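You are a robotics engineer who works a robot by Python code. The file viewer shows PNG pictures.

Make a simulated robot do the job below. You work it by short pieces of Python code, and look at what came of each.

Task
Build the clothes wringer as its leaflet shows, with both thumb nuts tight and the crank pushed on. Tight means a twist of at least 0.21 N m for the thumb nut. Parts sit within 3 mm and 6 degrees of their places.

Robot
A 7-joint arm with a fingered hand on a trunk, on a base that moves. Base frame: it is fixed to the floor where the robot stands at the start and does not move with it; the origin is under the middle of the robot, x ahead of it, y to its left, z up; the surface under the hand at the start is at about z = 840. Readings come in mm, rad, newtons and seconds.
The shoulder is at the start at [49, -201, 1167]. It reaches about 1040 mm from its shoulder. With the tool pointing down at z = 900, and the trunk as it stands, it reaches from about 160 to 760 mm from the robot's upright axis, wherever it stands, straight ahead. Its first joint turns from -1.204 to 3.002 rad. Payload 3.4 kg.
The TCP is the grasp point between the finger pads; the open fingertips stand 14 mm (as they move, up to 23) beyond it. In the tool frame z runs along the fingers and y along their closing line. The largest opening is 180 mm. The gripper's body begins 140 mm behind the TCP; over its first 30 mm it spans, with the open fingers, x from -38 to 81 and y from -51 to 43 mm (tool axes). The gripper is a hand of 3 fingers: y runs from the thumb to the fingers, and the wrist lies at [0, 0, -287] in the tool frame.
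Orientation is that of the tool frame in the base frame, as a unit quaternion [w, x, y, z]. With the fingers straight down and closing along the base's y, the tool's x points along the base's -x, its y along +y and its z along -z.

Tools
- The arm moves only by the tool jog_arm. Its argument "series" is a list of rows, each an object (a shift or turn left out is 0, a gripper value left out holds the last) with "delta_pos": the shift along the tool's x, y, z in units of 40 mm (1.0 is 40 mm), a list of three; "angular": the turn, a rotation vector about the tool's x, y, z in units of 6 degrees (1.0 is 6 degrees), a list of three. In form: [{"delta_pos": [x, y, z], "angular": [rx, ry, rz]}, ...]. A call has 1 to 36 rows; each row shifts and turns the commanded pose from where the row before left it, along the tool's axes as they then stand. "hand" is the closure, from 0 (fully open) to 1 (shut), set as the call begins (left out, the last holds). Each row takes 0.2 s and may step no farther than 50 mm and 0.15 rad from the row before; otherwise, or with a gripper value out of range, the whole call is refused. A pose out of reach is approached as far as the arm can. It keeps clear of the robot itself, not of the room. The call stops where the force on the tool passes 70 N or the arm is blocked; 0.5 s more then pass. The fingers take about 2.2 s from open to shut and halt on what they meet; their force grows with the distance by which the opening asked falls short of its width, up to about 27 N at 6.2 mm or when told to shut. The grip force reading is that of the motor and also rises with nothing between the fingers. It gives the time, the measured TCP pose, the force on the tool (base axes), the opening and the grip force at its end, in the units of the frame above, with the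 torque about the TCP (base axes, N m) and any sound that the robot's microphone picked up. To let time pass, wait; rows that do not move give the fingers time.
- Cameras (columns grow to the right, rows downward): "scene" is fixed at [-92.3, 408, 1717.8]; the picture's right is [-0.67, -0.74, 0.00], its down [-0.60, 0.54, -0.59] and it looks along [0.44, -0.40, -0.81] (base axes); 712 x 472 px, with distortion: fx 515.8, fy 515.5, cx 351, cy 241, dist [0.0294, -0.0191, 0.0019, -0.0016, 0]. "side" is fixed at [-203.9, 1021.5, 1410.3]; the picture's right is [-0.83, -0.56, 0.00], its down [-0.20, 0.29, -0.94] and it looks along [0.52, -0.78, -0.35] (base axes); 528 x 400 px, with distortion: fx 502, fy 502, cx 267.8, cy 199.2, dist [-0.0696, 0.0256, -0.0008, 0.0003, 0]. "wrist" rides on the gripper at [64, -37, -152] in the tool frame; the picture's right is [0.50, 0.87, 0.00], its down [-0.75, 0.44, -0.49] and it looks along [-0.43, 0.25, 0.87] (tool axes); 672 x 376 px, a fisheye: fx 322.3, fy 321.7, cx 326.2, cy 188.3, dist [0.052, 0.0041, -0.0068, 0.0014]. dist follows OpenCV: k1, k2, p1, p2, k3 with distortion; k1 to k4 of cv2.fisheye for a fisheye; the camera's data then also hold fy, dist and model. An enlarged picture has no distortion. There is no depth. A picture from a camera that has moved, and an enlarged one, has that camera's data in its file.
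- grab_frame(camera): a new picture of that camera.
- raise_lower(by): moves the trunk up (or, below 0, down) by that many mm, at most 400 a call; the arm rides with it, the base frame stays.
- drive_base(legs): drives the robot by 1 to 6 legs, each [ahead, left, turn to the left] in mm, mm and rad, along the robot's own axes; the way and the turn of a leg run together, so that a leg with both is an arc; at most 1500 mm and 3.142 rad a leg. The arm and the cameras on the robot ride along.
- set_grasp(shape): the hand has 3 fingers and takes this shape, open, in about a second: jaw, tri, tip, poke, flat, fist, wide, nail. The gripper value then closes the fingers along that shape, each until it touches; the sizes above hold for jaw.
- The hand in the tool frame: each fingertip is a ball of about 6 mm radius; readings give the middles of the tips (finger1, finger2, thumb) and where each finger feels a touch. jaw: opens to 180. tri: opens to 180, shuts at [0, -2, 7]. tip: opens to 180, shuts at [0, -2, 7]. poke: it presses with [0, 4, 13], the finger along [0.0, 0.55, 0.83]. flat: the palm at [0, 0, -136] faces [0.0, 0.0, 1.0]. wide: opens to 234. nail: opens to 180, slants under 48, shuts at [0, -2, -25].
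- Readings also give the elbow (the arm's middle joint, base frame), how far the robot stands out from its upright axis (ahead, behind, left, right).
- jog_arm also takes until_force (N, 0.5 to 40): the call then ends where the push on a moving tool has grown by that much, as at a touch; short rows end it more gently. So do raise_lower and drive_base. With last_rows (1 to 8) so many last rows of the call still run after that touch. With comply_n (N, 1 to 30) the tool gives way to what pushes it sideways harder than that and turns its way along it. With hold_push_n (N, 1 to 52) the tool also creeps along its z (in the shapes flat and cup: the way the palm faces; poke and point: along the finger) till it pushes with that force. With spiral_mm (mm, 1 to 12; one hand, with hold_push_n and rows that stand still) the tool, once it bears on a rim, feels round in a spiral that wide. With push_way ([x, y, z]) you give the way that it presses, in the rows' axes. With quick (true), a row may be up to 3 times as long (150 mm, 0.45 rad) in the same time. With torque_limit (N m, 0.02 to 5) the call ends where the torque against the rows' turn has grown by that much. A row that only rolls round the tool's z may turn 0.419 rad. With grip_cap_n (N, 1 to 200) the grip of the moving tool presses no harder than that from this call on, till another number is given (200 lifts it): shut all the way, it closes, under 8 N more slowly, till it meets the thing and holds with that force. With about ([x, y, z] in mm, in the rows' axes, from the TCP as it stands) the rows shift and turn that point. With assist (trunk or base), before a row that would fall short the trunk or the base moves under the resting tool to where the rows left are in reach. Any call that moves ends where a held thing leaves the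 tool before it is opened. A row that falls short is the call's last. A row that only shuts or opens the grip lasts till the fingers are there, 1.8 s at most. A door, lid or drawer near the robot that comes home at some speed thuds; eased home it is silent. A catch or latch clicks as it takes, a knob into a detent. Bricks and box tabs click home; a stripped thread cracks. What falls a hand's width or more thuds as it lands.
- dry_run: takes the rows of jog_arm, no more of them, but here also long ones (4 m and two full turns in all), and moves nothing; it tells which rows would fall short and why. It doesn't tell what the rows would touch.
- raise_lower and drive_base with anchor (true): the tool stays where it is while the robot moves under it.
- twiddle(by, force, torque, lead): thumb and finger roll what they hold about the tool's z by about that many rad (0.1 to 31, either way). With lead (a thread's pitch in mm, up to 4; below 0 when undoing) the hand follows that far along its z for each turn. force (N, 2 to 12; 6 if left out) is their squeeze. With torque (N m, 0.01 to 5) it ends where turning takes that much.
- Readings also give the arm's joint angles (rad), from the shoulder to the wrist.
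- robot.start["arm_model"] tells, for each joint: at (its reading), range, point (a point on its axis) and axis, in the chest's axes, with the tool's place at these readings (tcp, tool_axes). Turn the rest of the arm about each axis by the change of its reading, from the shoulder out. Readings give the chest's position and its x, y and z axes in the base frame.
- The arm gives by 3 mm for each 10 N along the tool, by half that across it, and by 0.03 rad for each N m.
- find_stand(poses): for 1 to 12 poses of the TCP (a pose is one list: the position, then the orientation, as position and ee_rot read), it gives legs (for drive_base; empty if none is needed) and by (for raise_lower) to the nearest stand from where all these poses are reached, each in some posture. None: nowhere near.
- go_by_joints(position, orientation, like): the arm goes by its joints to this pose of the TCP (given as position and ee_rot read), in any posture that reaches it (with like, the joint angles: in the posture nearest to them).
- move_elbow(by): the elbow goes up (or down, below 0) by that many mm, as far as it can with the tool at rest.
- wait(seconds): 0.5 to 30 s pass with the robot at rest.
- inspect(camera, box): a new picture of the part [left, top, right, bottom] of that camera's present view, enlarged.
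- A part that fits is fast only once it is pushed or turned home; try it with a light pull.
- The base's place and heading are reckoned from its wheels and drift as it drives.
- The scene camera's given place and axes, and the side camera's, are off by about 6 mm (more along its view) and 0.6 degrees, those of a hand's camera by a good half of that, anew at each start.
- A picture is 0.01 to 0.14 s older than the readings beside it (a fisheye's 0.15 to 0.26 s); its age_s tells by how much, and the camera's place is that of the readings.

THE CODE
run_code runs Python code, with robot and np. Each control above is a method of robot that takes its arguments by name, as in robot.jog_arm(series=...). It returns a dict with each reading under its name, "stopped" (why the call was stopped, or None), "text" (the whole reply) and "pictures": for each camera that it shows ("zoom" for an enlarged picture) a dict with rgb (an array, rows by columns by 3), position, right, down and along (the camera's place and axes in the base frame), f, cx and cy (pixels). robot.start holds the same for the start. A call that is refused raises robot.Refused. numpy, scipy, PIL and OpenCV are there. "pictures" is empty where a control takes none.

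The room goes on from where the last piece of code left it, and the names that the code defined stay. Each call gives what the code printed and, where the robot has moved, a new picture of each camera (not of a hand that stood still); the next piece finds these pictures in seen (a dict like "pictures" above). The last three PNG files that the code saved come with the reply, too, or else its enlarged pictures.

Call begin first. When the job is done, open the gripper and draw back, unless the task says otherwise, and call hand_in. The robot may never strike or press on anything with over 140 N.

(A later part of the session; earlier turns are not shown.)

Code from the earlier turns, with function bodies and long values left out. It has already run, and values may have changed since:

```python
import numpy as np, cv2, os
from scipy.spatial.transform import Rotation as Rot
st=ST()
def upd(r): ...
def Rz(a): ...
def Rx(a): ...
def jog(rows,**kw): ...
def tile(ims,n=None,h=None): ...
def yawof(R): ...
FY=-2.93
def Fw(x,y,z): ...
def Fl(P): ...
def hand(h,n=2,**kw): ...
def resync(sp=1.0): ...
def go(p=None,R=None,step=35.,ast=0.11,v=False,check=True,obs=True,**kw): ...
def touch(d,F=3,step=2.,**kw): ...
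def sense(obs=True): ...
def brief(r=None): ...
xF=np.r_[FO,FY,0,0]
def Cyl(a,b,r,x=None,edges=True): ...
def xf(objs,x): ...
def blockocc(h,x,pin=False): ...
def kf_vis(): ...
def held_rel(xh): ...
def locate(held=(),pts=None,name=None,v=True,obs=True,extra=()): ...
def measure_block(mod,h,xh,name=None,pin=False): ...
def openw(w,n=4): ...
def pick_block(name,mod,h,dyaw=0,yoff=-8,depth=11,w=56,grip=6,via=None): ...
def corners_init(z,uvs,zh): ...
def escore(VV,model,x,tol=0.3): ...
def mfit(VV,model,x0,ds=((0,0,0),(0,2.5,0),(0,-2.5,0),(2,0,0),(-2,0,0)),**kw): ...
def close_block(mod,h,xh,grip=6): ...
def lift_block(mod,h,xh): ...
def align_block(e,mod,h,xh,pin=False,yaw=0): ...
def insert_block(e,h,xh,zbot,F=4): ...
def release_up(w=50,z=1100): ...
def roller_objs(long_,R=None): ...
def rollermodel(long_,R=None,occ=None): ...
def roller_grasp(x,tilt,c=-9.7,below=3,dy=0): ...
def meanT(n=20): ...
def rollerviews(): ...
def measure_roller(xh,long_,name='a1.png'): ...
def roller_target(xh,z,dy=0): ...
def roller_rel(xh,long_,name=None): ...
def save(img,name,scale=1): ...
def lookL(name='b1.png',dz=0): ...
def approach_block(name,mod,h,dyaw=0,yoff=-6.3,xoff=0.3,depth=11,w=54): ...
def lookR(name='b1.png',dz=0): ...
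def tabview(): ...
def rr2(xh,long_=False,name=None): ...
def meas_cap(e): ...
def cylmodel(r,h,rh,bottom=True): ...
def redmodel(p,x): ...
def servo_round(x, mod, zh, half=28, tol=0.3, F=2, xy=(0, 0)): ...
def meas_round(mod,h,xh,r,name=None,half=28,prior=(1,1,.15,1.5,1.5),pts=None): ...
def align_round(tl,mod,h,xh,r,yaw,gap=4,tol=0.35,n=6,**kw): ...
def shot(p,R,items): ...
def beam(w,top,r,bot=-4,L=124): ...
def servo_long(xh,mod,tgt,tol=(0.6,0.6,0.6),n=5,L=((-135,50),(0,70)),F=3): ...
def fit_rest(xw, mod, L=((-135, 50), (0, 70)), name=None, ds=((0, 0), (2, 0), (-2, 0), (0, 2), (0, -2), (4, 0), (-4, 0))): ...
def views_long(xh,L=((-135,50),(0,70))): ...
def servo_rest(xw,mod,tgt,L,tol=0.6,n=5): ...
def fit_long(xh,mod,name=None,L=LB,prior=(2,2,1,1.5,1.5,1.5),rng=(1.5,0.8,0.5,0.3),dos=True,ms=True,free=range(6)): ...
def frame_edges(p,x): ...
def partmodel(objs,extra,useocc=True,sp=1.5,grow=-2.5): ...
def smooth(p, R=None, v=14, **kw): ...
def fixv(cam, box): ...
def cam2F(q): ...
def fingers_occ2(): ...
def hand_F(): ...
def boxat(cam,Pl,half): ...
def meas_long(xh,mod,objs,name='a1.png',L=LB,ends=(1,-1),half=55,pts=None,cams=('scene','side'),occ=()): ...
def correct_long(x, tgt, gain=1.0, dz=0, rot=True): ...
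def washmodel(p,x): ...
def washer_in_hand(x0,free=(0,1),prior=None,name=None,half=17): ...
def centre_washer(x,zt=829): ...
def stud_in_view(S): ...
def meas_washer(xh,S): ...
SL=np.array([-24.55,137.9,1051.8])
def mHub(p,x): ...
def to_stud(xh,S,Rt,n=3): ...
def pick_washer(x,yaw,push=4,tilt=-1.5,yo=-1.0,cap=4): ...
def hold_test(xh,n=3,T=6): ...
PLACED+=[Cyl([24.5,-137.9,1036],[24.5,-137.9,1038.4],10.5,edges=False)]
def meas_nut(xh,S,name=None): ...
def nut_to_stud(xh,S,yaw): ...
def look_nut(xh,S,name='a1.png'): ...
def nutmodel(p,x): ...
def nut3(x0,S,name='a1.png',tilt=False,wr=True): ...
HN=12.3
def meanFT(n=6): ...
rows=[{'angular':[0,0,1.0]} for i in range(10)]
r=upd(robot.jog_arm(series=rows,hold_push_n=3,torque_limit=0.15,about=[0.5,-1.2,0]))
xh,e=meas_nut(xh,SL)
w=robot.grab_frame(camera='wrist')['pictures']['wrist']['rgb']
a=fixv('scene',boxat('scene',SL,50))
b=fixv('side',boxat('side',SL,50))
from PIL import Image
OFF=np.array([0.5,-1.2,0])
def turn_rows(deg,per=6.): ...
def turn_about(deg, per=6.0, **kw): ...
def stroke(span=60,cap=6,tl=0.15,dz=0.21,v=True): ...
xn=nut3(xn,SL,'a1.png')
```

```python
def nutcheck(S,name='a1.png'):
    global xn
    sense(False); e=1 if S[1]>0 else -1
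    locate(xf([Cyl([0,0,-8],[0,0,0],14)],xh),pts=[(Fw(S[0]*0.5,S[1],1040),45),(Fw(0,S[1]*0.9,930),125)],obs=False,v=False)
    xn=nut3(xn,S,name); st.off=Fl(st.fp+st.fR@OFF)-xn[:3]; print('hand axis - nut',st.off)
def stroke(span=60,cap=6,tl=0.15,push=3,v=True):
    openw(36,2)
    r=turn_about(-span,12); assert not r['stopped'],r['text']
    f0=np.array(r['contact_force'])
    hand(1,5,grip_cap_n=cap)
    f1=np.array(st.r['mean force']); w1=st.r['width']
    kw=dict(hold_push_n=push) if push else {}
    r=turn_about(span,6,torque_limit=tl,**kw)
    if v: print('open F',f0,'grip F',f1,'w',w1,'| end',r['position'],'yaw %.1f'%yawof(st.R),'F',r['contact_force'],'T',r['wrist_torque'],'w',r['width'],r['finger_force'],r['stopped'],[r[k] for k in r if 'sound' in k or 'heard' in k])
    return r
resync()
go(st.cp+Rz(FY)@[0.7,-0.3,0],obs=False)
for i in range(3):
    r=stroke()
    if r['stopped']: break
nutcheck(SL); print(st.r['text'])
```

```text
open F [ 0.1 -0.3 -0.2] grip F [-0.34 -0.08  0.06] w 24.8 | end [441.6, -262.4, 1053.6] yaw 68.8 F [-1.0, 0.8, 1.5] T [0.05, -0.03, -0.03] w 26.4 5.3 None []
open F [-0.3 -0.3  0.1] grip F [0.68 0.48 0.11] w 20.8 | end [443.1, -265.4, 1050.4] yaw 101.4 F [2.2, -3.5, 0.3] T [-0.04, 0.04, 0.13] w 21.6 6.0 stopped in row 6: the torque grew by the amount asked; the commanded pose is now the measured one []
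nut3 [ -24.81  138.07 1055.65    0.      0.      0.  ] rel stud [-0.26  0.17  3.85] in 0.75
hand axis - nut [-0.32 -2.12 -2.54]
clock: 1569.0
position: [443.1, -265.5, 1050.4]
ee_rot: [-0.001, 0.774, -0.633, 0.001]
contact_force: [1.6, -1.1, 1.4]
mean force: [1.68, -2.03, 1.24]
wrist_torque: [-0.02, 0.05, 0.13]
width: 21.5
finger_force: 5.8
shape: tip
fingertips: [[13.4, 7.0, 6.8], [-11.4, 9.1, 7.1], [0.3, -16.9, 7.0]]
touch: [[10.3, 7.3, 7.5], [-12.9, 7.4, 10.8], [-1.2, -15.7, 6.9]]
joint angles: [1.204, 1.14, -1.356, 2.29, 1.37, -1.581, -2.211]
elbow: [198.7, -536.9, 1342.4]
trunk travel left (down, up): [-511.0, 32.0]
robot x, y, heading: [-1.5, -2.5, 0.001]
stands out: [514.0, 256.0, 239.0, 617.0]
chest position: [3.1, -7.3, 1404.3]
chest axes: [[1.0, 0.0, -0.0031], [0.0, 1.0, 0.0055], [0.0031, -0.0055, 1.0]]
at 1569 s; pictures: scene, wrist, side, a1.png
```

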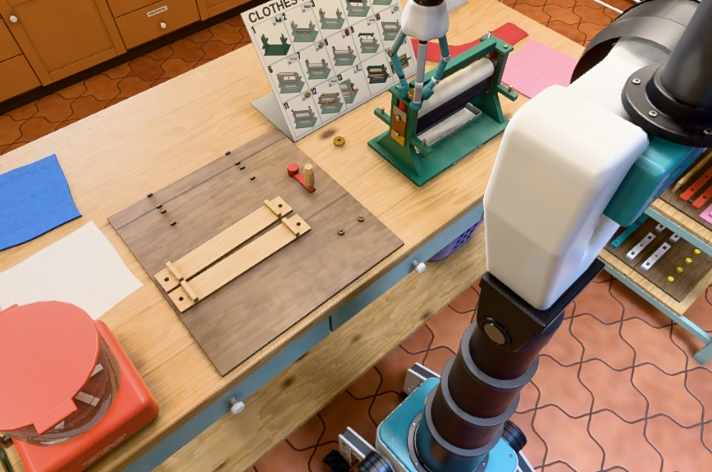

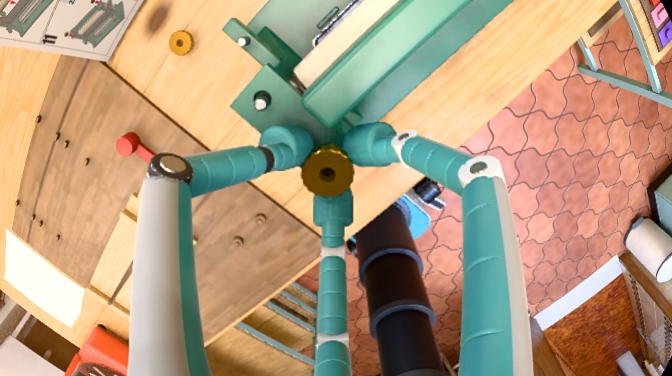

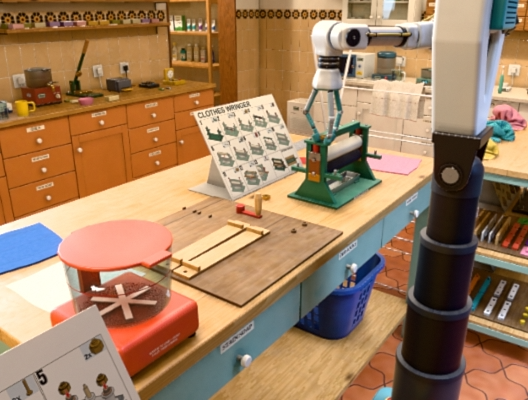

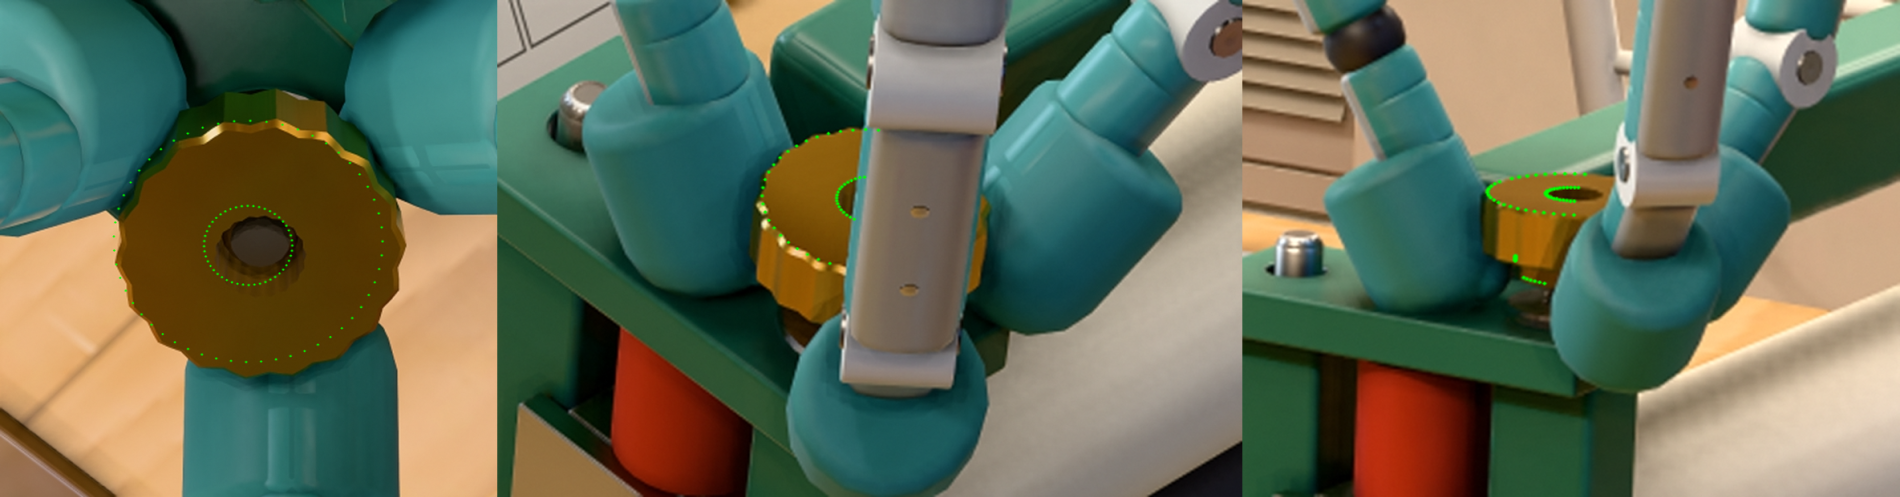

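```python
resync(); openw(38,4); brief()
r=touch([0,0,7],3,2); brief()
def recentre(S,dzg=1.5,n=3,tol=0.5):
    for i in range(n):
        nutcheck(S); e=st.off-[0,0,dzg]
        if np.abs(e).max()<tol: break
        go(st.cp-Rz(FY)@e*0.85,obs=False)
recentre(SL); brief()
```

```text
t 1571.2 pos [444.4, -263.1, 1049.5] cp [ 443.1 -265.5 1050.4] yaw 101.4 z [0.004, 0.002, -1.0] F [0.38, -0.56, 1.41] T [0.0, -0.02, 0.05] w 40.0 g 0.0 stop  {'touch': [None, None, [-0.1, -30.5, 14.4]]}
t 1572.5 pos [442.1, -263.4, 1057.4] cp [ 443.1 -265.5 1057.4] yaw 101.4 z [0.004, 0.002, -1.0] F [-0.4, -0.2, -0.5] T [-0.02, 0.01, 0.01] w 38.0 g 0.1 stop  {}
nut3 [ -25.13  137.96 1055.66    0.      0.      0.  ] rel stud [-0.58  0.06  3.86] in 0.68
hand axis - nut [ 0.42 -0.29  1.53]
t 1573.0 pos [442.2, -263.4, 1057.5] cp [ 443.1 -265.5 1057.4] yaw 101.4 z [0.004, 0.002, -1.0] F [-0.2, 0.05, -0.31] T [0.02, 0.03, 0.02] w 38.0 g 0.1 stop  {}
at 1573 s; pictures: scene, wrist, side, a1.png
```

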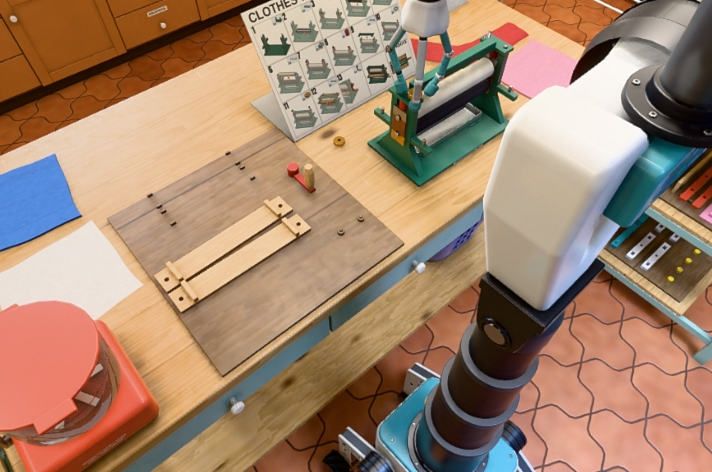

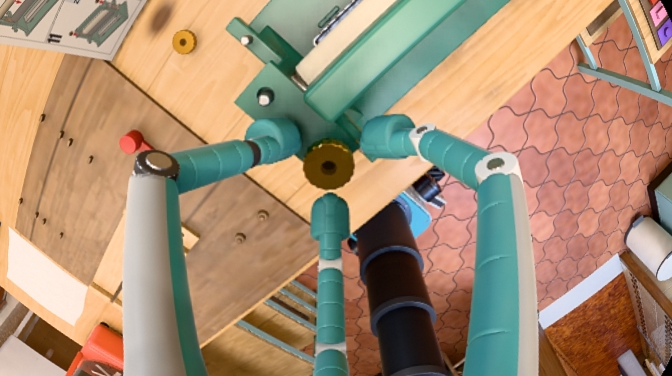

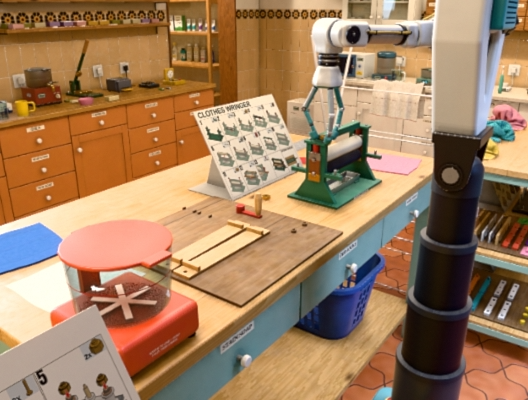

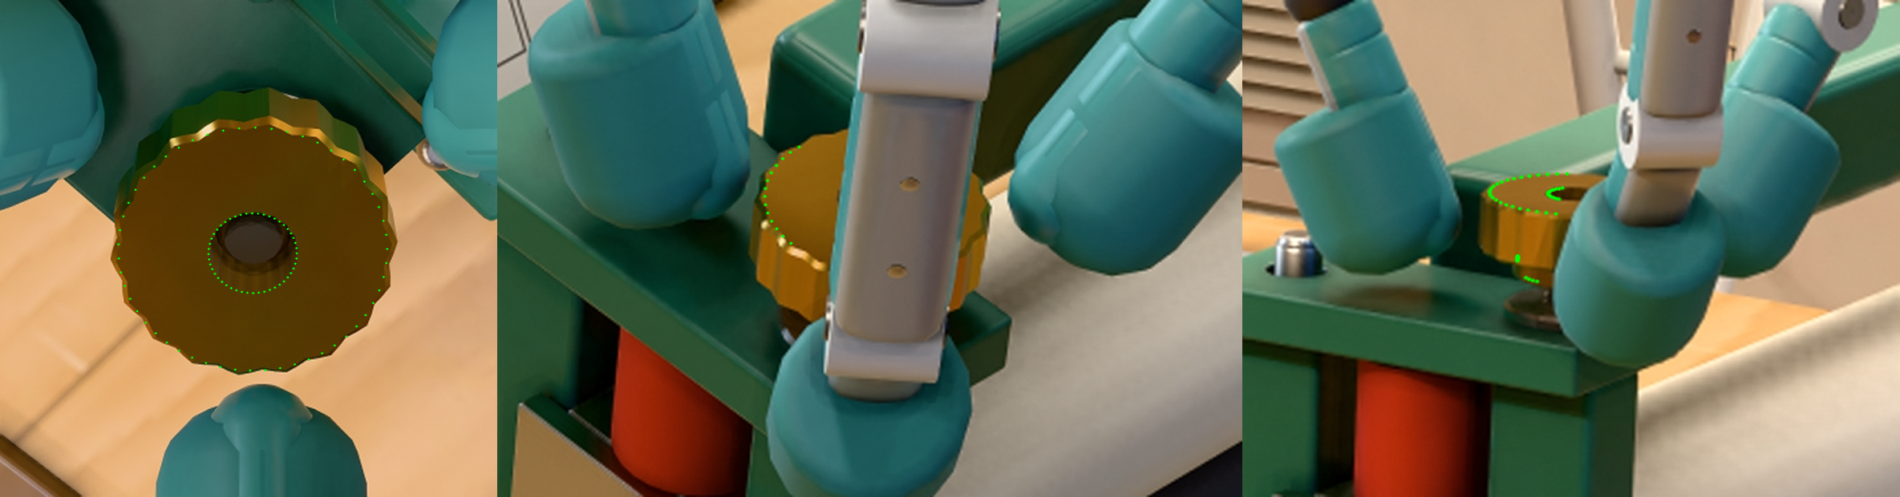

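```python
def stroke(yc,half=30,cap=6,tl=0.15,dz=0.2,v=True):
    if st.r['width']<35: openw(37,2)
    back=((yc+half-yawof(st.cR))+180)%360-180
    r=turn_about(-back,12); assert not r['stopped'],r['text']
    f0=np.array(r['contact_force'])
    hand(1,5,grip_cap_n=cap)
    f1=np.array(st.r['mean force']); w1=st.r['width']; span=2*half
    rows=turn_rows(span,6); rows=[dict(q,delta_pos=[0,0,dz/len(rows)/40]) for q in rows]
    r=jog(rows,about=OFF.tolist(),torque_limit=tl)
    if not r['stopped']:
        A=st.cp+st.cR@OFF; st.cR=st.cR@Rot.from_rotvec([0,0,np.radians(span)]).as_matrix(); st.cp=A-st.cR@OFF-[0,0,dz]
    else: resync()
    if v: print('F0',f0,'grip',f1,'w',w1,'| end',r['position'],'yaw %.1f'%yawof(st.R),'F',r['contact_force'],'T',r['wrist_torque'],'w',r['width'],r['finger_force'],r['stopped'],[r[k] for k in r if 'sound' in k or 'heard' in k])
    return r
go(st.cp+[0,0,1.0],obs=False)
for i in range(6):
    r=stroke(98)
    if r['stopped']: break
openw(37,3); nutcheck(SL)
```

```text
F0 [ 0.6  1.3 -0.1] grip [-0.01  0.15  0.08] w 23.8 | end [443.1, -263.8, 1057.4] yaw 67.8 F [-1.9, 1.9, 0.6] T [0.01, 0.05, 0.04] w 23.9 6.0 None []
F0 [ 0.  -0.5  0.6] grip [0.98 0.35 0.16] w 21.7 | end [443.0, -264.2, 1057.4] yaw 68.0 F [1.9, -1.6, -0.1] T [0.03, -0.03, 0.04] w 21.7 6.1 None []
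F0 [ 0.1 -0.1 -0.2] grip [0.17 0.97 0.2 ] w 23.4 | end [442.2, -263.6, 1058.2] yaw 67.6 F [-0.8, -1.9, 1.0] T [-0.04, 0.02, 0.05] w 23.5 5.8 None []
F0 [-0.2 -0.3  0.3] grip [0.21 0.06 0.31] w 24.2 | end [443.0, -264.5, 1057.4] yaw 67.6 F [0.2, 0.8, 0.0] T [0.01, 0.03, 0.06] w 24.1 3.6 None []
F0 [-0.1  0.4 -0.1] grip [0.15 0.4  0.  ] w 24.1 | end [442.8, -263.0, 1056.9] yaw 67.8 F [-0.7, 1.9, 0.2] T [-0.01, -0.01, 0.02] w 23.3 5.8 None []
F0 [-0.1  0.6 -0.2] grip [0.91 0.1  0.01] w 23.8 | end [442.4, -264.2, 1057.6] yaw 67.8 F [0.8, -0.2, 0.3] T [-0.01, 0.01, 0.0] w 23.3 6.4 None []
nut3 [ -24.86  138.01 1054.44    0.      0.      0.  ] rel stud [-0.31  0.11  2.64] in 0.76
hand axis - nut [-0.58 -0.25  3.54]
at 1618 s; pictures: scene, wrist, side, a1.png
```

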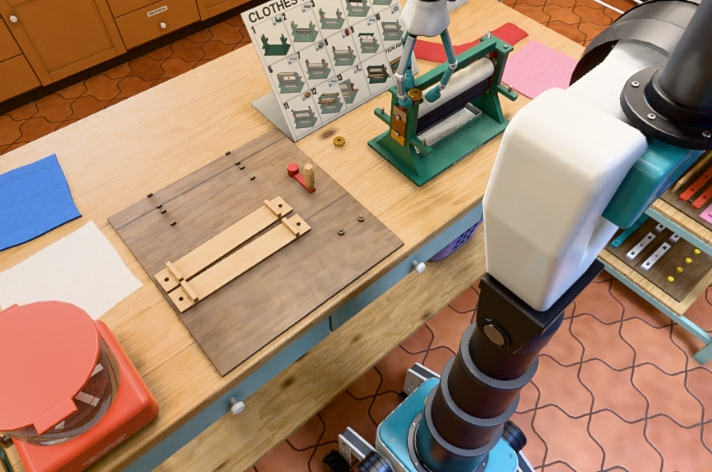

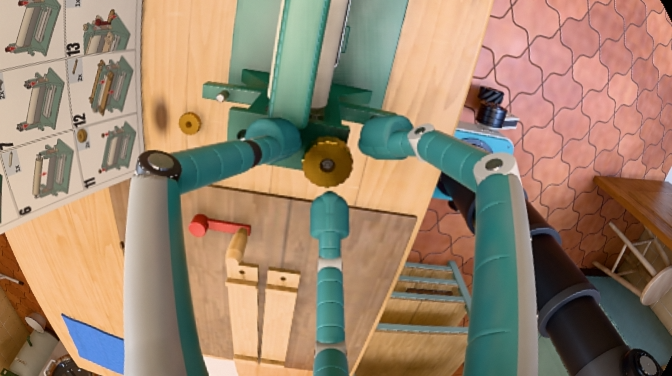

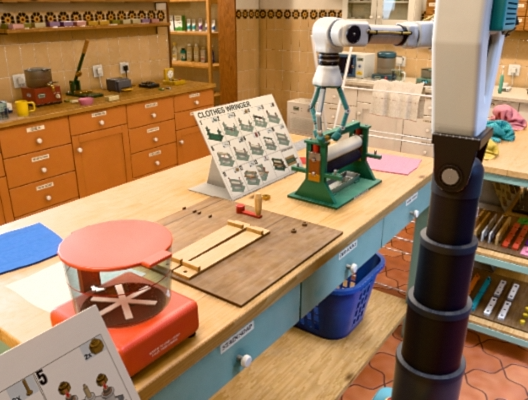

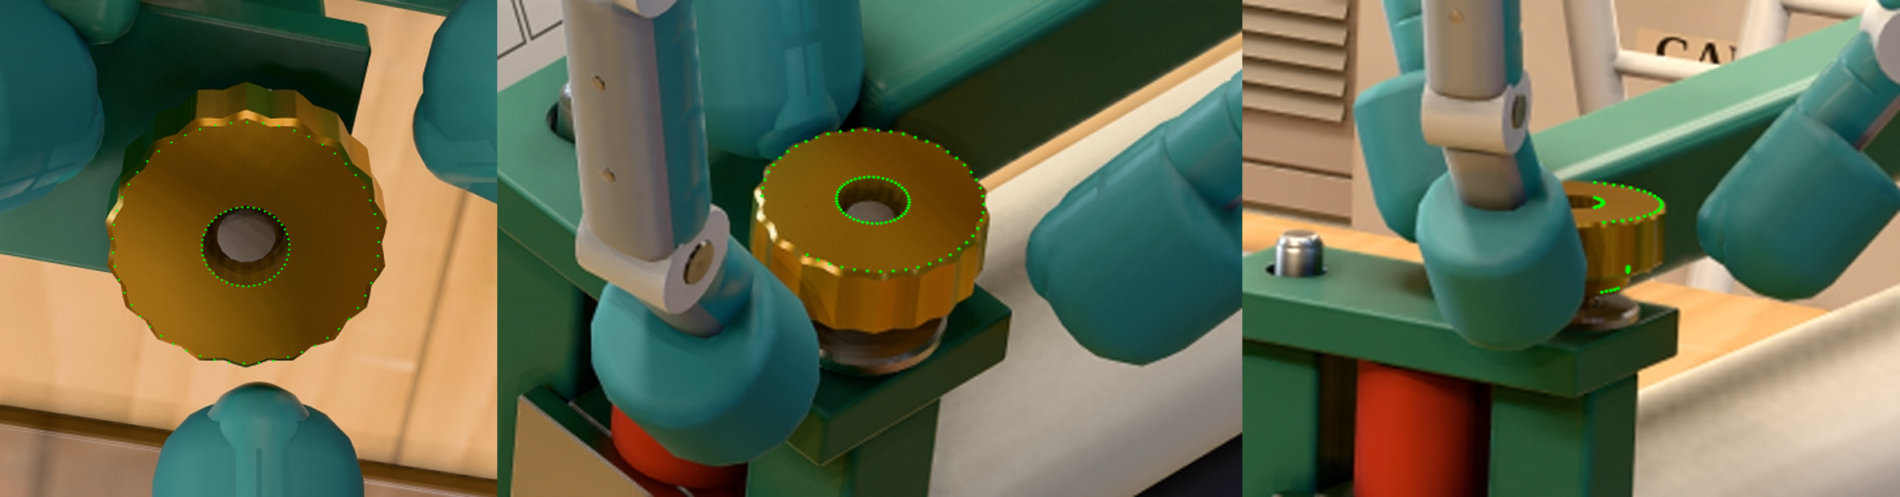

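```python
go(st.cp+Rz(FY)@[0.4,0.2,-1.0],obs=False)
for i in range(12):
    r=stroke(98,dz=0.21)
    if r['stopped']: break
openw(37,3); nutcheck(SL)
```

```text
F0 [-0.6  0.   0.9] grip [0.63 0.77 0.21] w 22.2 | end [444.0, -263.2, 1057.1] yaw 67.7 F [1.8, 0.1, -0.7] T [-0.05, 0.0, 0.0] w 21.7 6.0 None []
F0 [ 0.5  1.1 -1.4] grip [0.71 0.32 0.02] w 22.5 | end [443.9, -263.3, 1055.9] yaw 67.6 F [0.0, 1.4, 0.5] T [0.0, -0.04, 0.02] w 22.7 6.2 None []
F0 [-0.1  0.3 -0.8] grip [1.04 0.4  0.02] w 22.0 | end [443.6, -263.6, 1057.0] yaw 67.7 F [2.5, -0.9, -0.3] T [0.0, -0.03, -0.01] w 22.5 5.7 None []
F0 [-0.9 -1.1 -1. ] grip [0.45 0.67 0.11] w 23.1 | end [443.7, -264.5, 1056.1] yaw 67.7 F [1.4, 0.3, -0.6] T [-0.02, -0.04, 0.05] w 23.1 6.4 None []
F0 [ 0.6 -0.4 -0.9] grip [0.6  0.29 0.16] w 21.1 | end [443.7, -263.0, 1056.4] yaw 67.7 F [0.1, 0.8, 0.7] T [0.0, -0.04, 0.04] w 20.8 6.5 None []
F0 [-0.3  0.1  0.4] grip [ 0.02 -0.23  0.12] w 24.9 | end [443.9, -263.2, 1057.3] yaw 67.7 F [-1.9, 0.8, 0.1] T [0.0, 0.02, 0.01] w 25.9 6.1 None []
F0 [ 0.1  0.6 -0.5] grip [0.34 0.29 0.  ] w 24.2 | end [444.6, -263.9, 1057.4] yaw 67.7 F [-0.6, -1.3, 0.1] T [0.01, -0.02, 0.01] w 25.1 4.5 None []
F0 [0.4 0.5 1. ] grip [-0.07  0.43  0.17] w 23.6 | end [443.9, -264.0, 1057.3] yaw 67.7 F [1.3, 0.0, 0.6] T [0.02, 0.02, 0.06] w 23.7 4.2 None []
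F0 [-0.2  0.2  0.2] grip [-0.4   0.25  0.23] w 23.9 | end [442.0, -262.6, 1057.8] yaw 68.0 F [-1.6, 1.0, 0.2] T [-0.02, 0.02, -0.01] w 23.0 6.4 None []
F0 [ 0.  -0.6 -0.9] grip [ 0.12 -0.34 -0.02] w 24.4 | end [442.4, -262.8, 1057.7] yaw 67.6 F [-2.0, -0.6, 0.8] T [-0.01, 0.02, 0.02] w 23.8 4.6 None []
F0 [-0.2 -0.2 -0.4] grip [ 0.67 -0.06  0.13] w 24.0 | end [443.7, -263.2, 1055.5] yaw 68.0 F [0.0, -1.8, 0.3] T [0.02, 0.0, 0.05] w 23.8 6.1 None []
F0 [ 0.6 -0.3  0.8] grip [0.36 0.67 0.28] w 23.2 | end [444.5, -264.0, 1057.3] yaw 67.6 F [3.3, 0.4, -0.1] T [-0.01, 0.01, 0.02] w 23.3 5.7 None []
nut3 [ -24.84  137.93 1051.99    0.      0.      0.  ] rel stud [-0.29  0.03  0.19] in 0.80
hand axis - nut [-0.06  0.22  3.72]
at 1705 s; pictures: scene, wrist, side, a1.png
```

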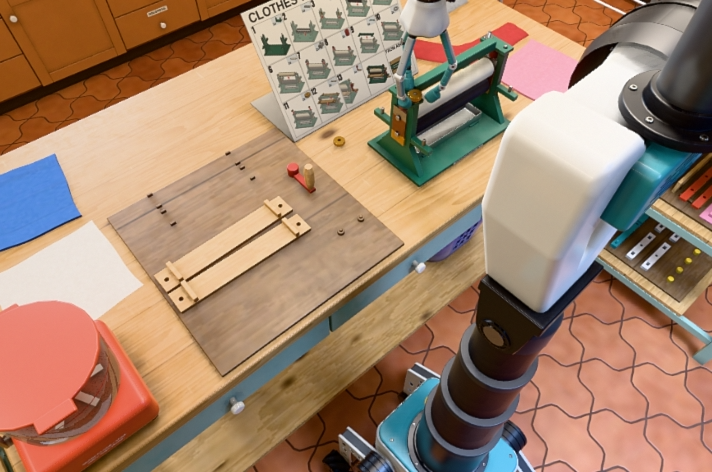

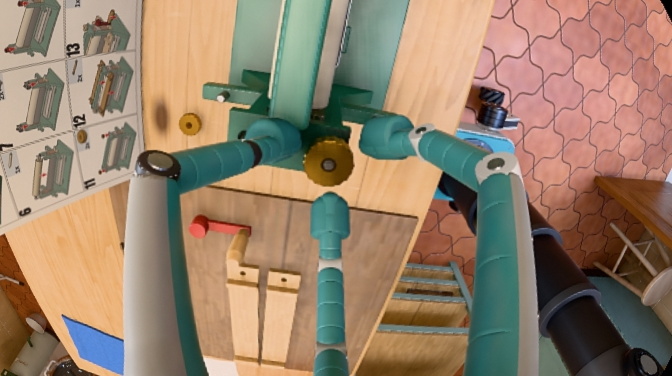

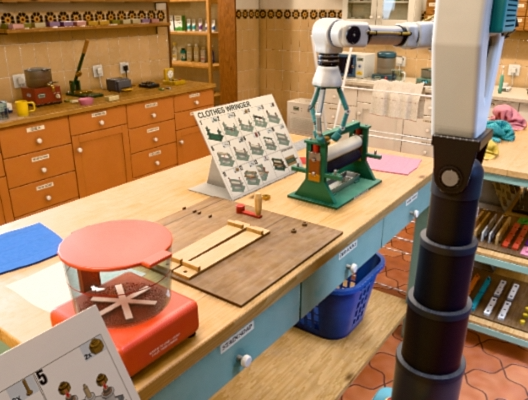

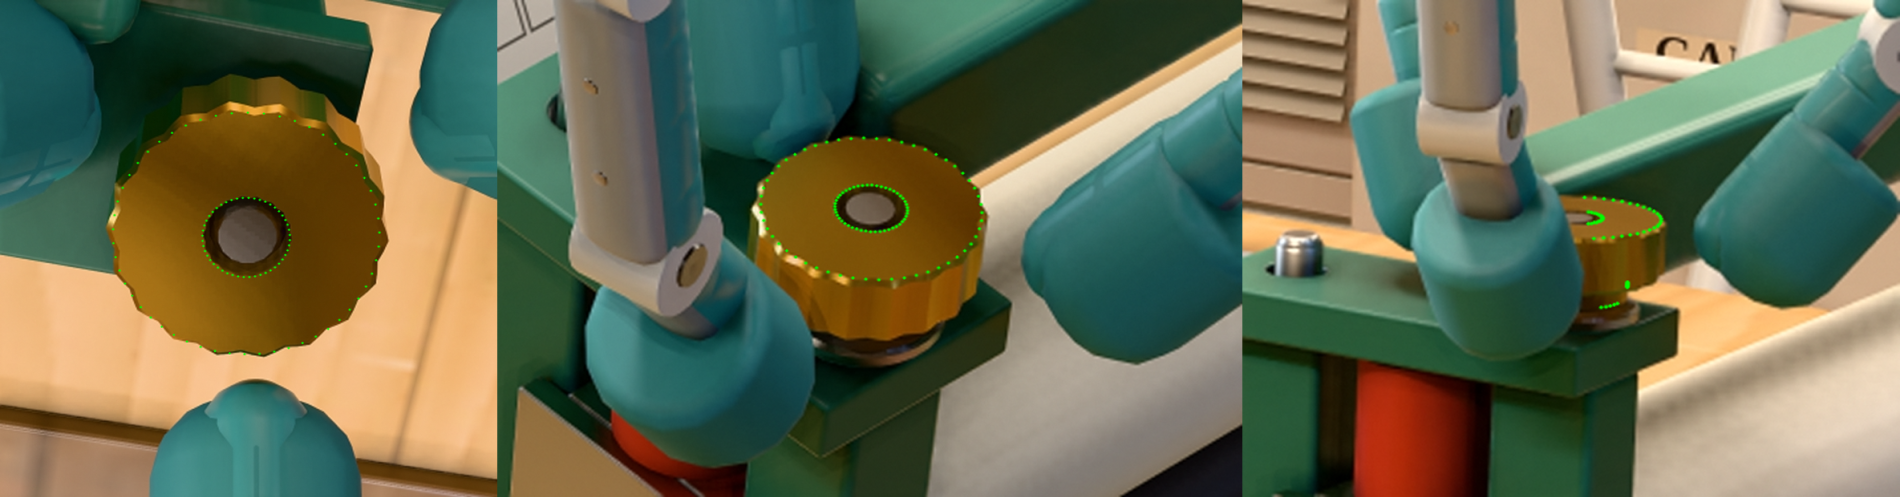

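```python
go(st.cp+Rz(FY)@[0,0,-1.2],obs=False)
for i in range(9):
    r=stroke(98,dz=0.15,tl=0.12)
    if r['stopped'] or r['wrist_torque'][2]>0.09: break
print(meanFT(4)); nutcheck(SL); print(st.r['text'])
```

```text
F0 [-0.1  0.  -0.4] grip [0.61 0.55 0.36] w 22.2 | end [442.2, -262.6, 1055.6] yaw 67.8 F [-0.1, -0.2, -0.6] T [0.01, 0.0, 0.03] w 23.4 6.0 None []
F0 [-0.6  0.2  0.7] grip [ 0.8  -0.24  0.26] w 23.0 | end [443.4, -263.9, 1055.2] yaw 67.8 F [-0.5, -1.3, -0.1] T [-0.08, 0.02, 0.02] w 23.1 4.6 None []
F0 [-0.8 -1.3  0. ] grip [-0.28 -0.08 -0.06] w 23.4 | end [442.8, -263.1, 1057.0] yaw 67.8 F [-0.9, -0.9, 0.4] T [0.0, -0.01, 0.02] w 23.4 4.2 None []
F0 [-0.1 -0.7 -0.7] grip [-0.36  0.1   0.33] w 22.9 | end [443.1, -262.9, 1056.2] yaw 67.7 F [-1.8, 2.6, 0.2] T [-0.03, 0.03, 0.12] w 24.2 5.8 None []
(array([-1.66,  1.95,  0.05]), array([0.02, 0.03, 0.07]))
nut3 [ -24.71  137.89 1051.14    0.      0.      0.  ] rel stud [-0.16 -0.01 -0.66] in 0.79
hand axis - nut [-0.35  0.75  2.71]
clock: 1735.1
position: [443.1, -263.1, 1056.2]
ee_rot: [0.002, -0.557, 0.831, -0.001]
contact_force: [-1.4, 1.8, 0.6]
mean force: [-1.77, 1.9, 0.04]
wrist_torque: [0.05, 0.04, 0.07]
width: 23.5
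finger_force: 6.0
shape: tip
fingertips: [[14.6, 9.1, 7.2], [-14.3, 7.8, 7.2], [-0.1, -18.5, 7.0]]
touch: [[11.2, 6.2, 7.2], [-11.9, 5.6, 7.6], [-0.2, -15.0, 7.7]]
joint angles: [1.201, 1.138, -1.314, 2.295, 1.395, -1.613, -1.618]
elbow: [203.0, -538.0, 1335.7]
trunk travel left (down, up): [-500.0, 42.0]
robot x, y, heading: [-1.5, -2.5, 0.001]
stands out: [513.0, 256.0, 239.0, 616.0]
chest position: [3.1, -6.6, 1395.6]
chest axes: [[1.0, 0.0, -0.0031], [0.0, 1.0, 0.0045], [0.0031, -0.0045, 1.0]]
at 1735 s; pictures: scene, wrist, side, a1.png
```

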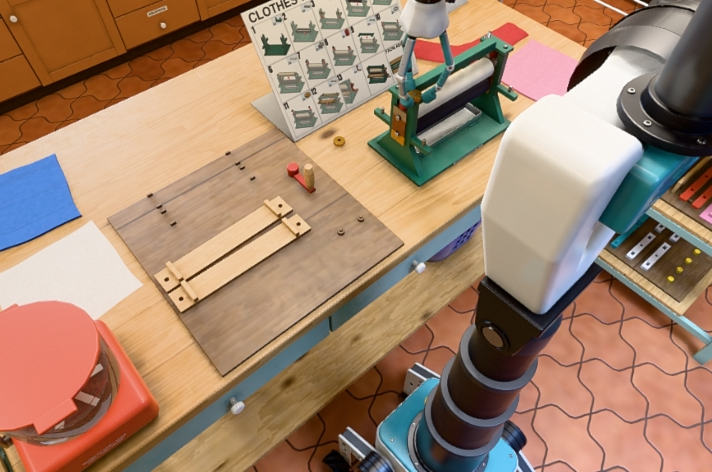

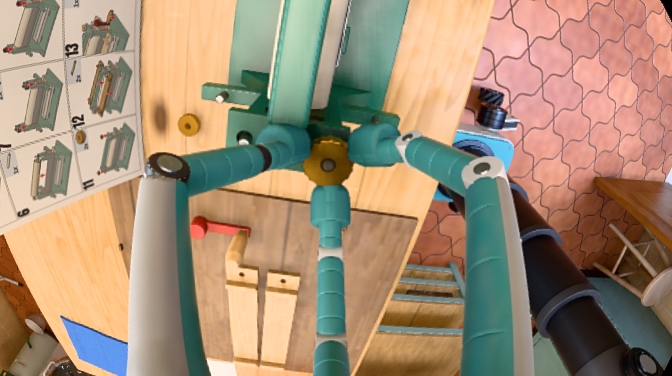

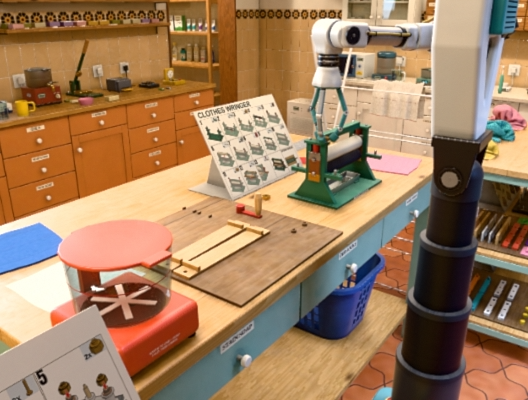

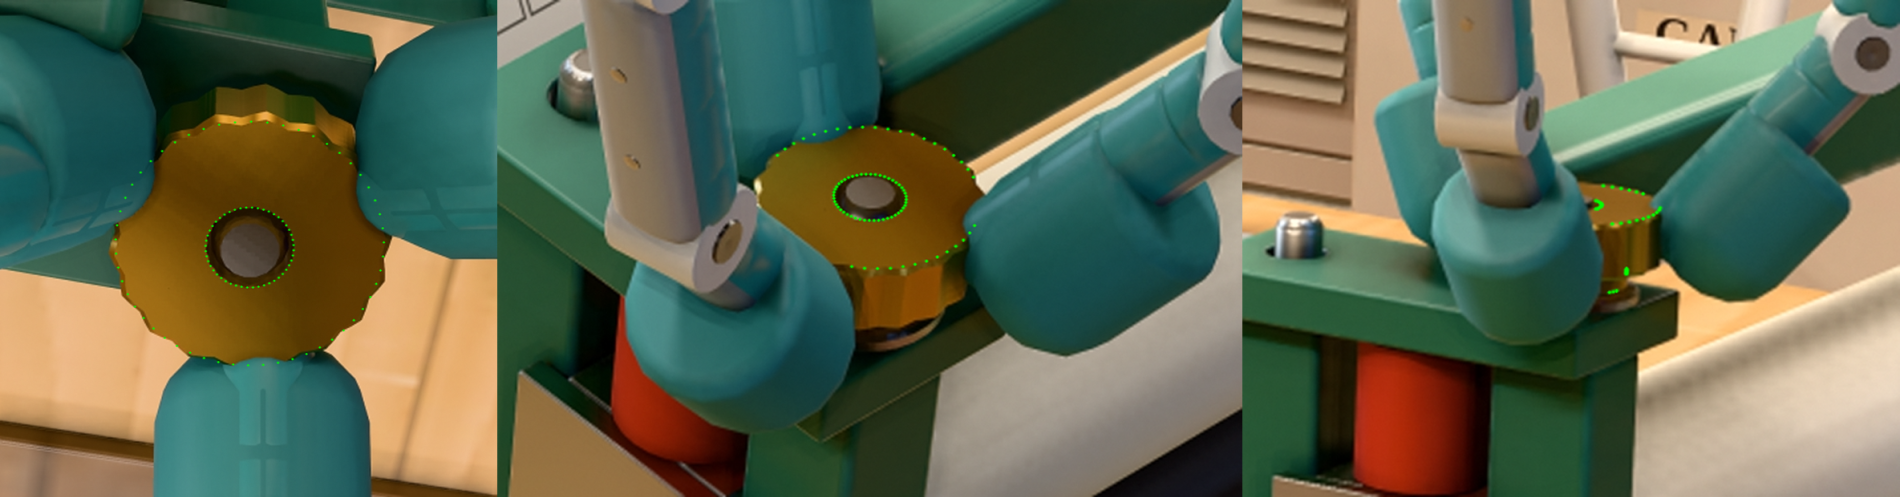

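```python
openw(37,3); r=turn_about(-56,12); assert not r['stopped']
go(st.cp+[0,0,-1.0],obs=False); nutcheck(SL); F0,T0=meanFT(6); print('zero',F0,T0)
hand(1,6,grip_cap_n=18); F1,T1=meanFT(4); print('grip',F1,T1,st.r['width'],st.r['finger_force'],st.r['fingertips'],st.r['touch'])
def tighten(goal=0.30,step=5,nmax=11,T0=np.zeros(3)):
    for i in range(nmax):
        r=turn_about(step,2.5,torque_limit=0.3); F,T=meanFT(4)
        print(i,'yaw %.1f'%yawof(st.R),'T',np.round(T-T0,3).tolist(),'F',F,'w',st.r['width'],st.r['finger_force'],st.r['fingertips'],r['stopped'],[r[k] for k in r if 'sound' in k or 'heard' in k])
        if r['stopped']: resync()
        if abs(T[2]-T0[2])>goal or r['stopped']: break
tighten(0.2,T0=T0)
```

```text
nut3 [ -24.78  137.88 1051.21    0.      0.      0.  ] rel stud [-0.23 -0.02 -0.59] in 0.65
hand axis - nut [-1.01 -0.2   1.8 ]
zero [ 0.12 -0.06  0.04] [ 0.01 -0.01 -0.  ]
grip [ 0.62 -0.04 -0.07] [-0.02 -0.01 -0.01] 24.1 12.5 [[13.6, 9.2, 6.9], [-13.0, 8.2, 6.4], [-0.1, -18.5, 6.9]] [[11.8, 5.8, 6.9], [-11.4, 5.9, 7.0], [-0.1, -13.5, 6.7]]
0 yaw 119.1 T [-0.027, 0.004, 0.064] F [0.46 0.41 0.04] w 24.5 17.6 [[14.0, 8.0, 7.0], [-12.5, 8.2, 6.5], [-0.1, -16.9, 5.3]] None []
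1 yaw 113.9 T [-0.029, 0.009, 0.089] F [-0.23 -1.77  0.17] w 24.5 17.6 [[14.5, 9.1, 7.2], [-12.5, 8.2, 6.5], [-0.1, -16.9, 5.3]] None []
2 yaw 109.1 T [-0.037, 0.012, 0.114] F [ 0.39 -0.55  0.01] w 24.6 17.7 [[14.7, 7.8, 7.4], [-12.5, 8.2, 6.5], [0.3, -18.4, 6.2]] None []
3 yaw 104.1 T [-0.019, 0.024, 0.112] F [ 0.71 -0.25  0.05] w 24.5 18.2 [[14.7, 7.8, 7.4], [-12.5, 8.2, 6.5], [0.3, -18.4, 6.2]] None []
4 yaw 99.2 T [-0.009, 0.014, 0.134] F [ 0.53 -0.04  0.08] w 24.5 17.6 [[14.7, 7.8, 7.4], [-12.5, 8.2, 6.5], [0.3, -18.4, 6.2]] None []
5 yaw 94.0 T [0.018, 0.022, 0.149] F [-0.65  1.55  0.04] w 24.6 18.2 [[14.3, 8.7, 6.3], [-12.5, 8.2, 6.5], [0.3, -18.4, 6.2]] None []
6 yaw 89.2 T [0.001, 0.004, 0.162] F [ 0.46  0.77 -0.14] w 24.1 18.1 [[13.9, 8.2, 6.0], [-12.5, 8.2, 6.5], [0.3, -18.4, 6.2]] None []
7 yaw 84.0 T [-0.024, -0.011, 0.179] F [1.   0.44 0.05] w 23.9 17.5 [[13.9, 8.2, 6.0], [-12.7, 7.2, 6.0], [-0.5, -17.7, 6.6]] None []
8 yaw 79.0 T [-0.012, 0.012, 0.187] F [0.38 0.89 0.07] w 24.0 17.6 [[13.9, 8.2, 6.0], [-13.3, 7.5, 5.7], [-0.5, -17.7, 6.6]] None []
9 yaw 74.1 T [-0.004, 0.034, 0.199] F [-0.65  1.83 -0.07] w 24.4 17.6 [[14.2, 7.9, 7.7], [-12.5, 8.3, 6.2], [-0.3, -18.0, 5.7]] None []
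10 yaw 69.2 T [0.023, 0.024, 0.234] F [-0.87  1.82 -0.19] w 24.6 18.2 [[14.2, 7.9, 7.7], [-13.8, 8.2, 7.2], [0.0, -17.0, 6.6]] None []
at 1779 s; pictures: scene, wrist, side, a1.png
```

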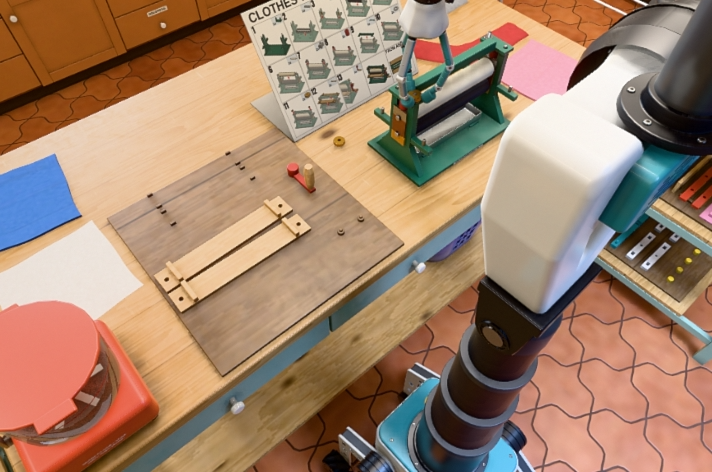

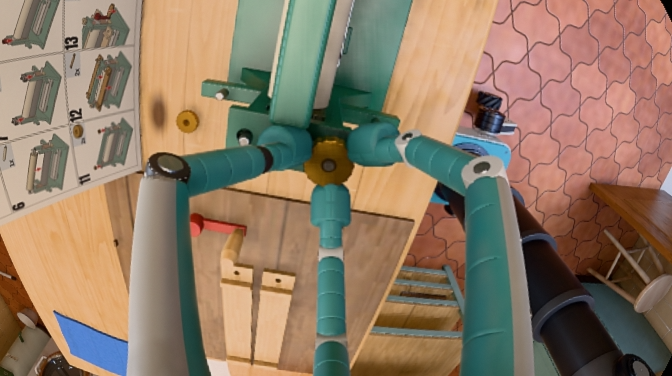

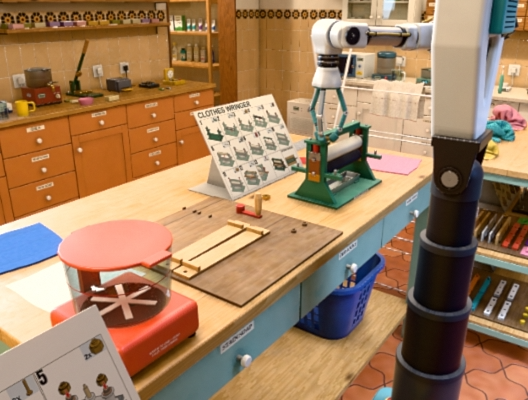

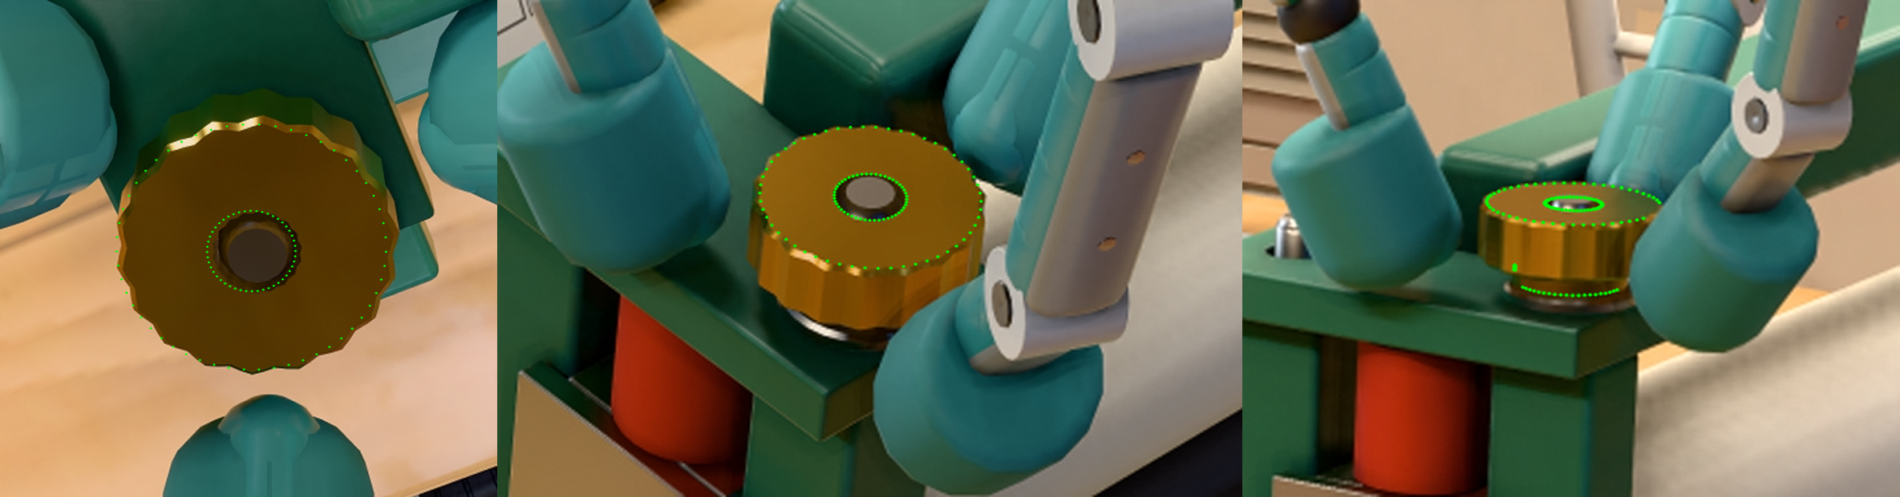

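```python
openw(37,4); r=turn_about(-52,12); assert not r['stopped']
F0,T0=meanFT(8); print('zero',F0,T0)
hand(1,7,grip_cap_n=24); F1,T1=meanFT(3); print('grip',F1,T1,st.r['width'],st.r['finger_force'],st.r['fingertips'],st.r['touch'])
tighten(0.315,T0=T0,nmax=10); print('final',meanFT(10)[1]-T0)
```

```text
zero [0.1  0.01 0.09] [ 0. -0. -0.]
grip [-1.11  1.27 -0.1 ] [ 0.02  0.01 -0.01] 22.9 23.1 [[14.7, 9.8, 5.8], [-13.2, 8.0, 7.4], [0.1, -17.2, 7.5]] [[12.0, 5.2, 6.2], [-9.6, 5.7, 7.3], [0.3, -13.8, 6.9]]
0 yaw 116.2 T [-0.008, 0.006, 0.112] F [-2.25  2.23 -0.04] w 24.0 24.3 [[13.9, 7.5, 5.5], [-11.9, 8.1, 6.0], [0.0, -18.0, 5.7]] None []
1 yaw 111.3 T [0.005, 0.024, 0.25] F [-2.93  2.38 -0.03] w 24.4 24.1 [[13.6, 7.5, 6.2], [-12.8, 7.0, 5.8], [0.0, -18.0, 5.7]] None []
2 yaw 106.3 T [0.028, -0.004, 0.275] F [-2.28  1.3   0.09] w 24.5 24.3 [[13.7, 8.0, 6.6], [-12.5, 6.7, 6.4], [0.0, -18.0, 5.7]] None []
3 yaw 101.1 T [0.003, -0.001, 0.265] F [-3.29  0.81 -0.06] w 24.6 23.8 [[13.2, 6.7, 5.5], [-12.5, 6.7, 6.4], [0.0, -18.0, 5.7]] None []
4 yaw 96.3 T [0.018, 0.011, 0.288] F [-3.59  1.16  0.12] w 24.6 24.4 [[13.2, 6.7, 5.5], [-12.5, 6.7, 6.4], [-0.3, -18.1, 7.1]] None []
5 yaw 91.5 T [0.002, -0.014, 0.32] F [-4.34  1.93  0.08] w 24.7 23.7 [[13.2, 6.7, 5.5], [-12.5, 6.7, 6.4], [-0.3, -18.0, 6.3]] None []
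final [0.02 0.01 0.32]
at 1813 s; pictures: scene, wrist, side
```

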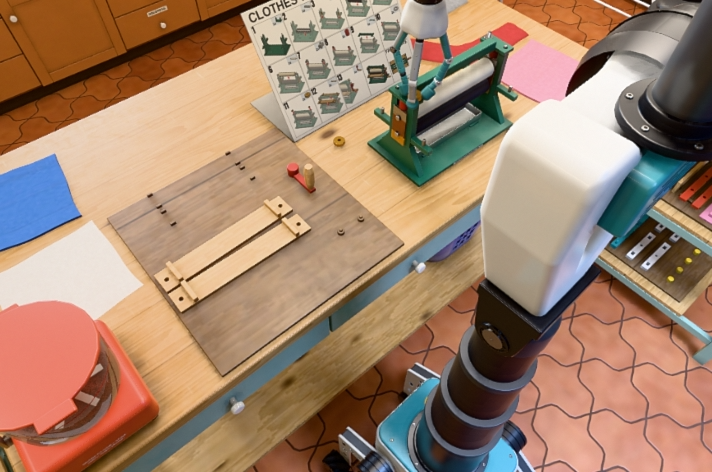

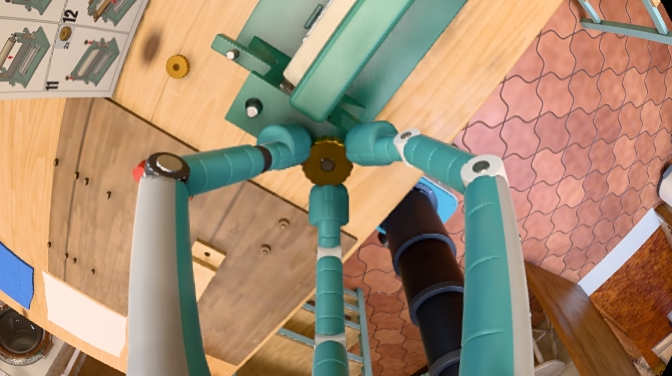

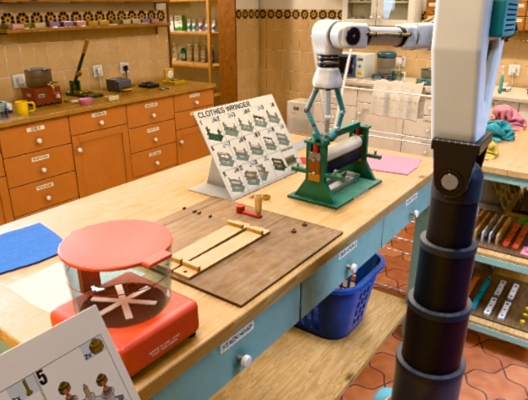

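```python
openw(38,4); print(meanFT(3)); nutcheck(SL); XN1=xn.copy()
r=touch([0,0,25],4,5); assert not r['stopped']; go([st.cp[0],st.cp[1],1110],step=20); brief()
PLACED+= xf([Cyl([0,0,-8],[0,0,0],14),Cyl([0,0,-HN],[0,0,-8],8.6)],np.r_[XN1[:3],0,0,0])
print(xF, PLACED[-3:], xh)
```

```text
(array([0.07, 0.01, 0.05]), array([-0.02, -0.  ,  0.02]))
nut3 [ -24.93  137.92 1051.2     0.      0.      0.  ] rel stud [-0.38  0.02 -0.6 ] in 0.82
hand axis - nut [-1.07  0.25  1.08]
pose off by [-0.88  2.29  4.9 ]
t 1819.8 pos [442.7, -262.8, 1114.9] cp [ 442.71 -262.83 1114.84] yaw 91.0 z [0.004, -0.001, -1.0] F [-0.9, 0.6, 0.1] T [0.02, -0.06, -0.01] w 39.4 g 0.0 stop  {}
[ 461.59 -402.7     0.     -2.93    0.      0.  ] [{'k': 'c', 'a': array([  24.5, -137.9, 1036. ]), 'b': array([  24.5, -137.9, 1038.4]), 'r': 10.5, 'x': None, 'e': False}, {'k': 'c', 'a': array([ 0.,  0., -8.]), 'b': array([0., 0., 0.]), 'r': 14, 'x': array([ -24.93,  137.92, 1051.2 ,    0.  ,    0.  ,    0.  ]), 'e': True}, {'k': 'c', 'a': array([  0. ,   0. , -12.3]), 'b': array([ 0.,  0., -8.]), 'r': 8.6, 'x': array([ -24.93,  137.92, 1051.2 ,    0.  ,    0.  ,    0.  ]), 'e': True}] [ 0.26 -1.13 -3.3   0.    0.    0.  ]
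at 1820 s; pictures: scene, wrist, side, a1.png
```

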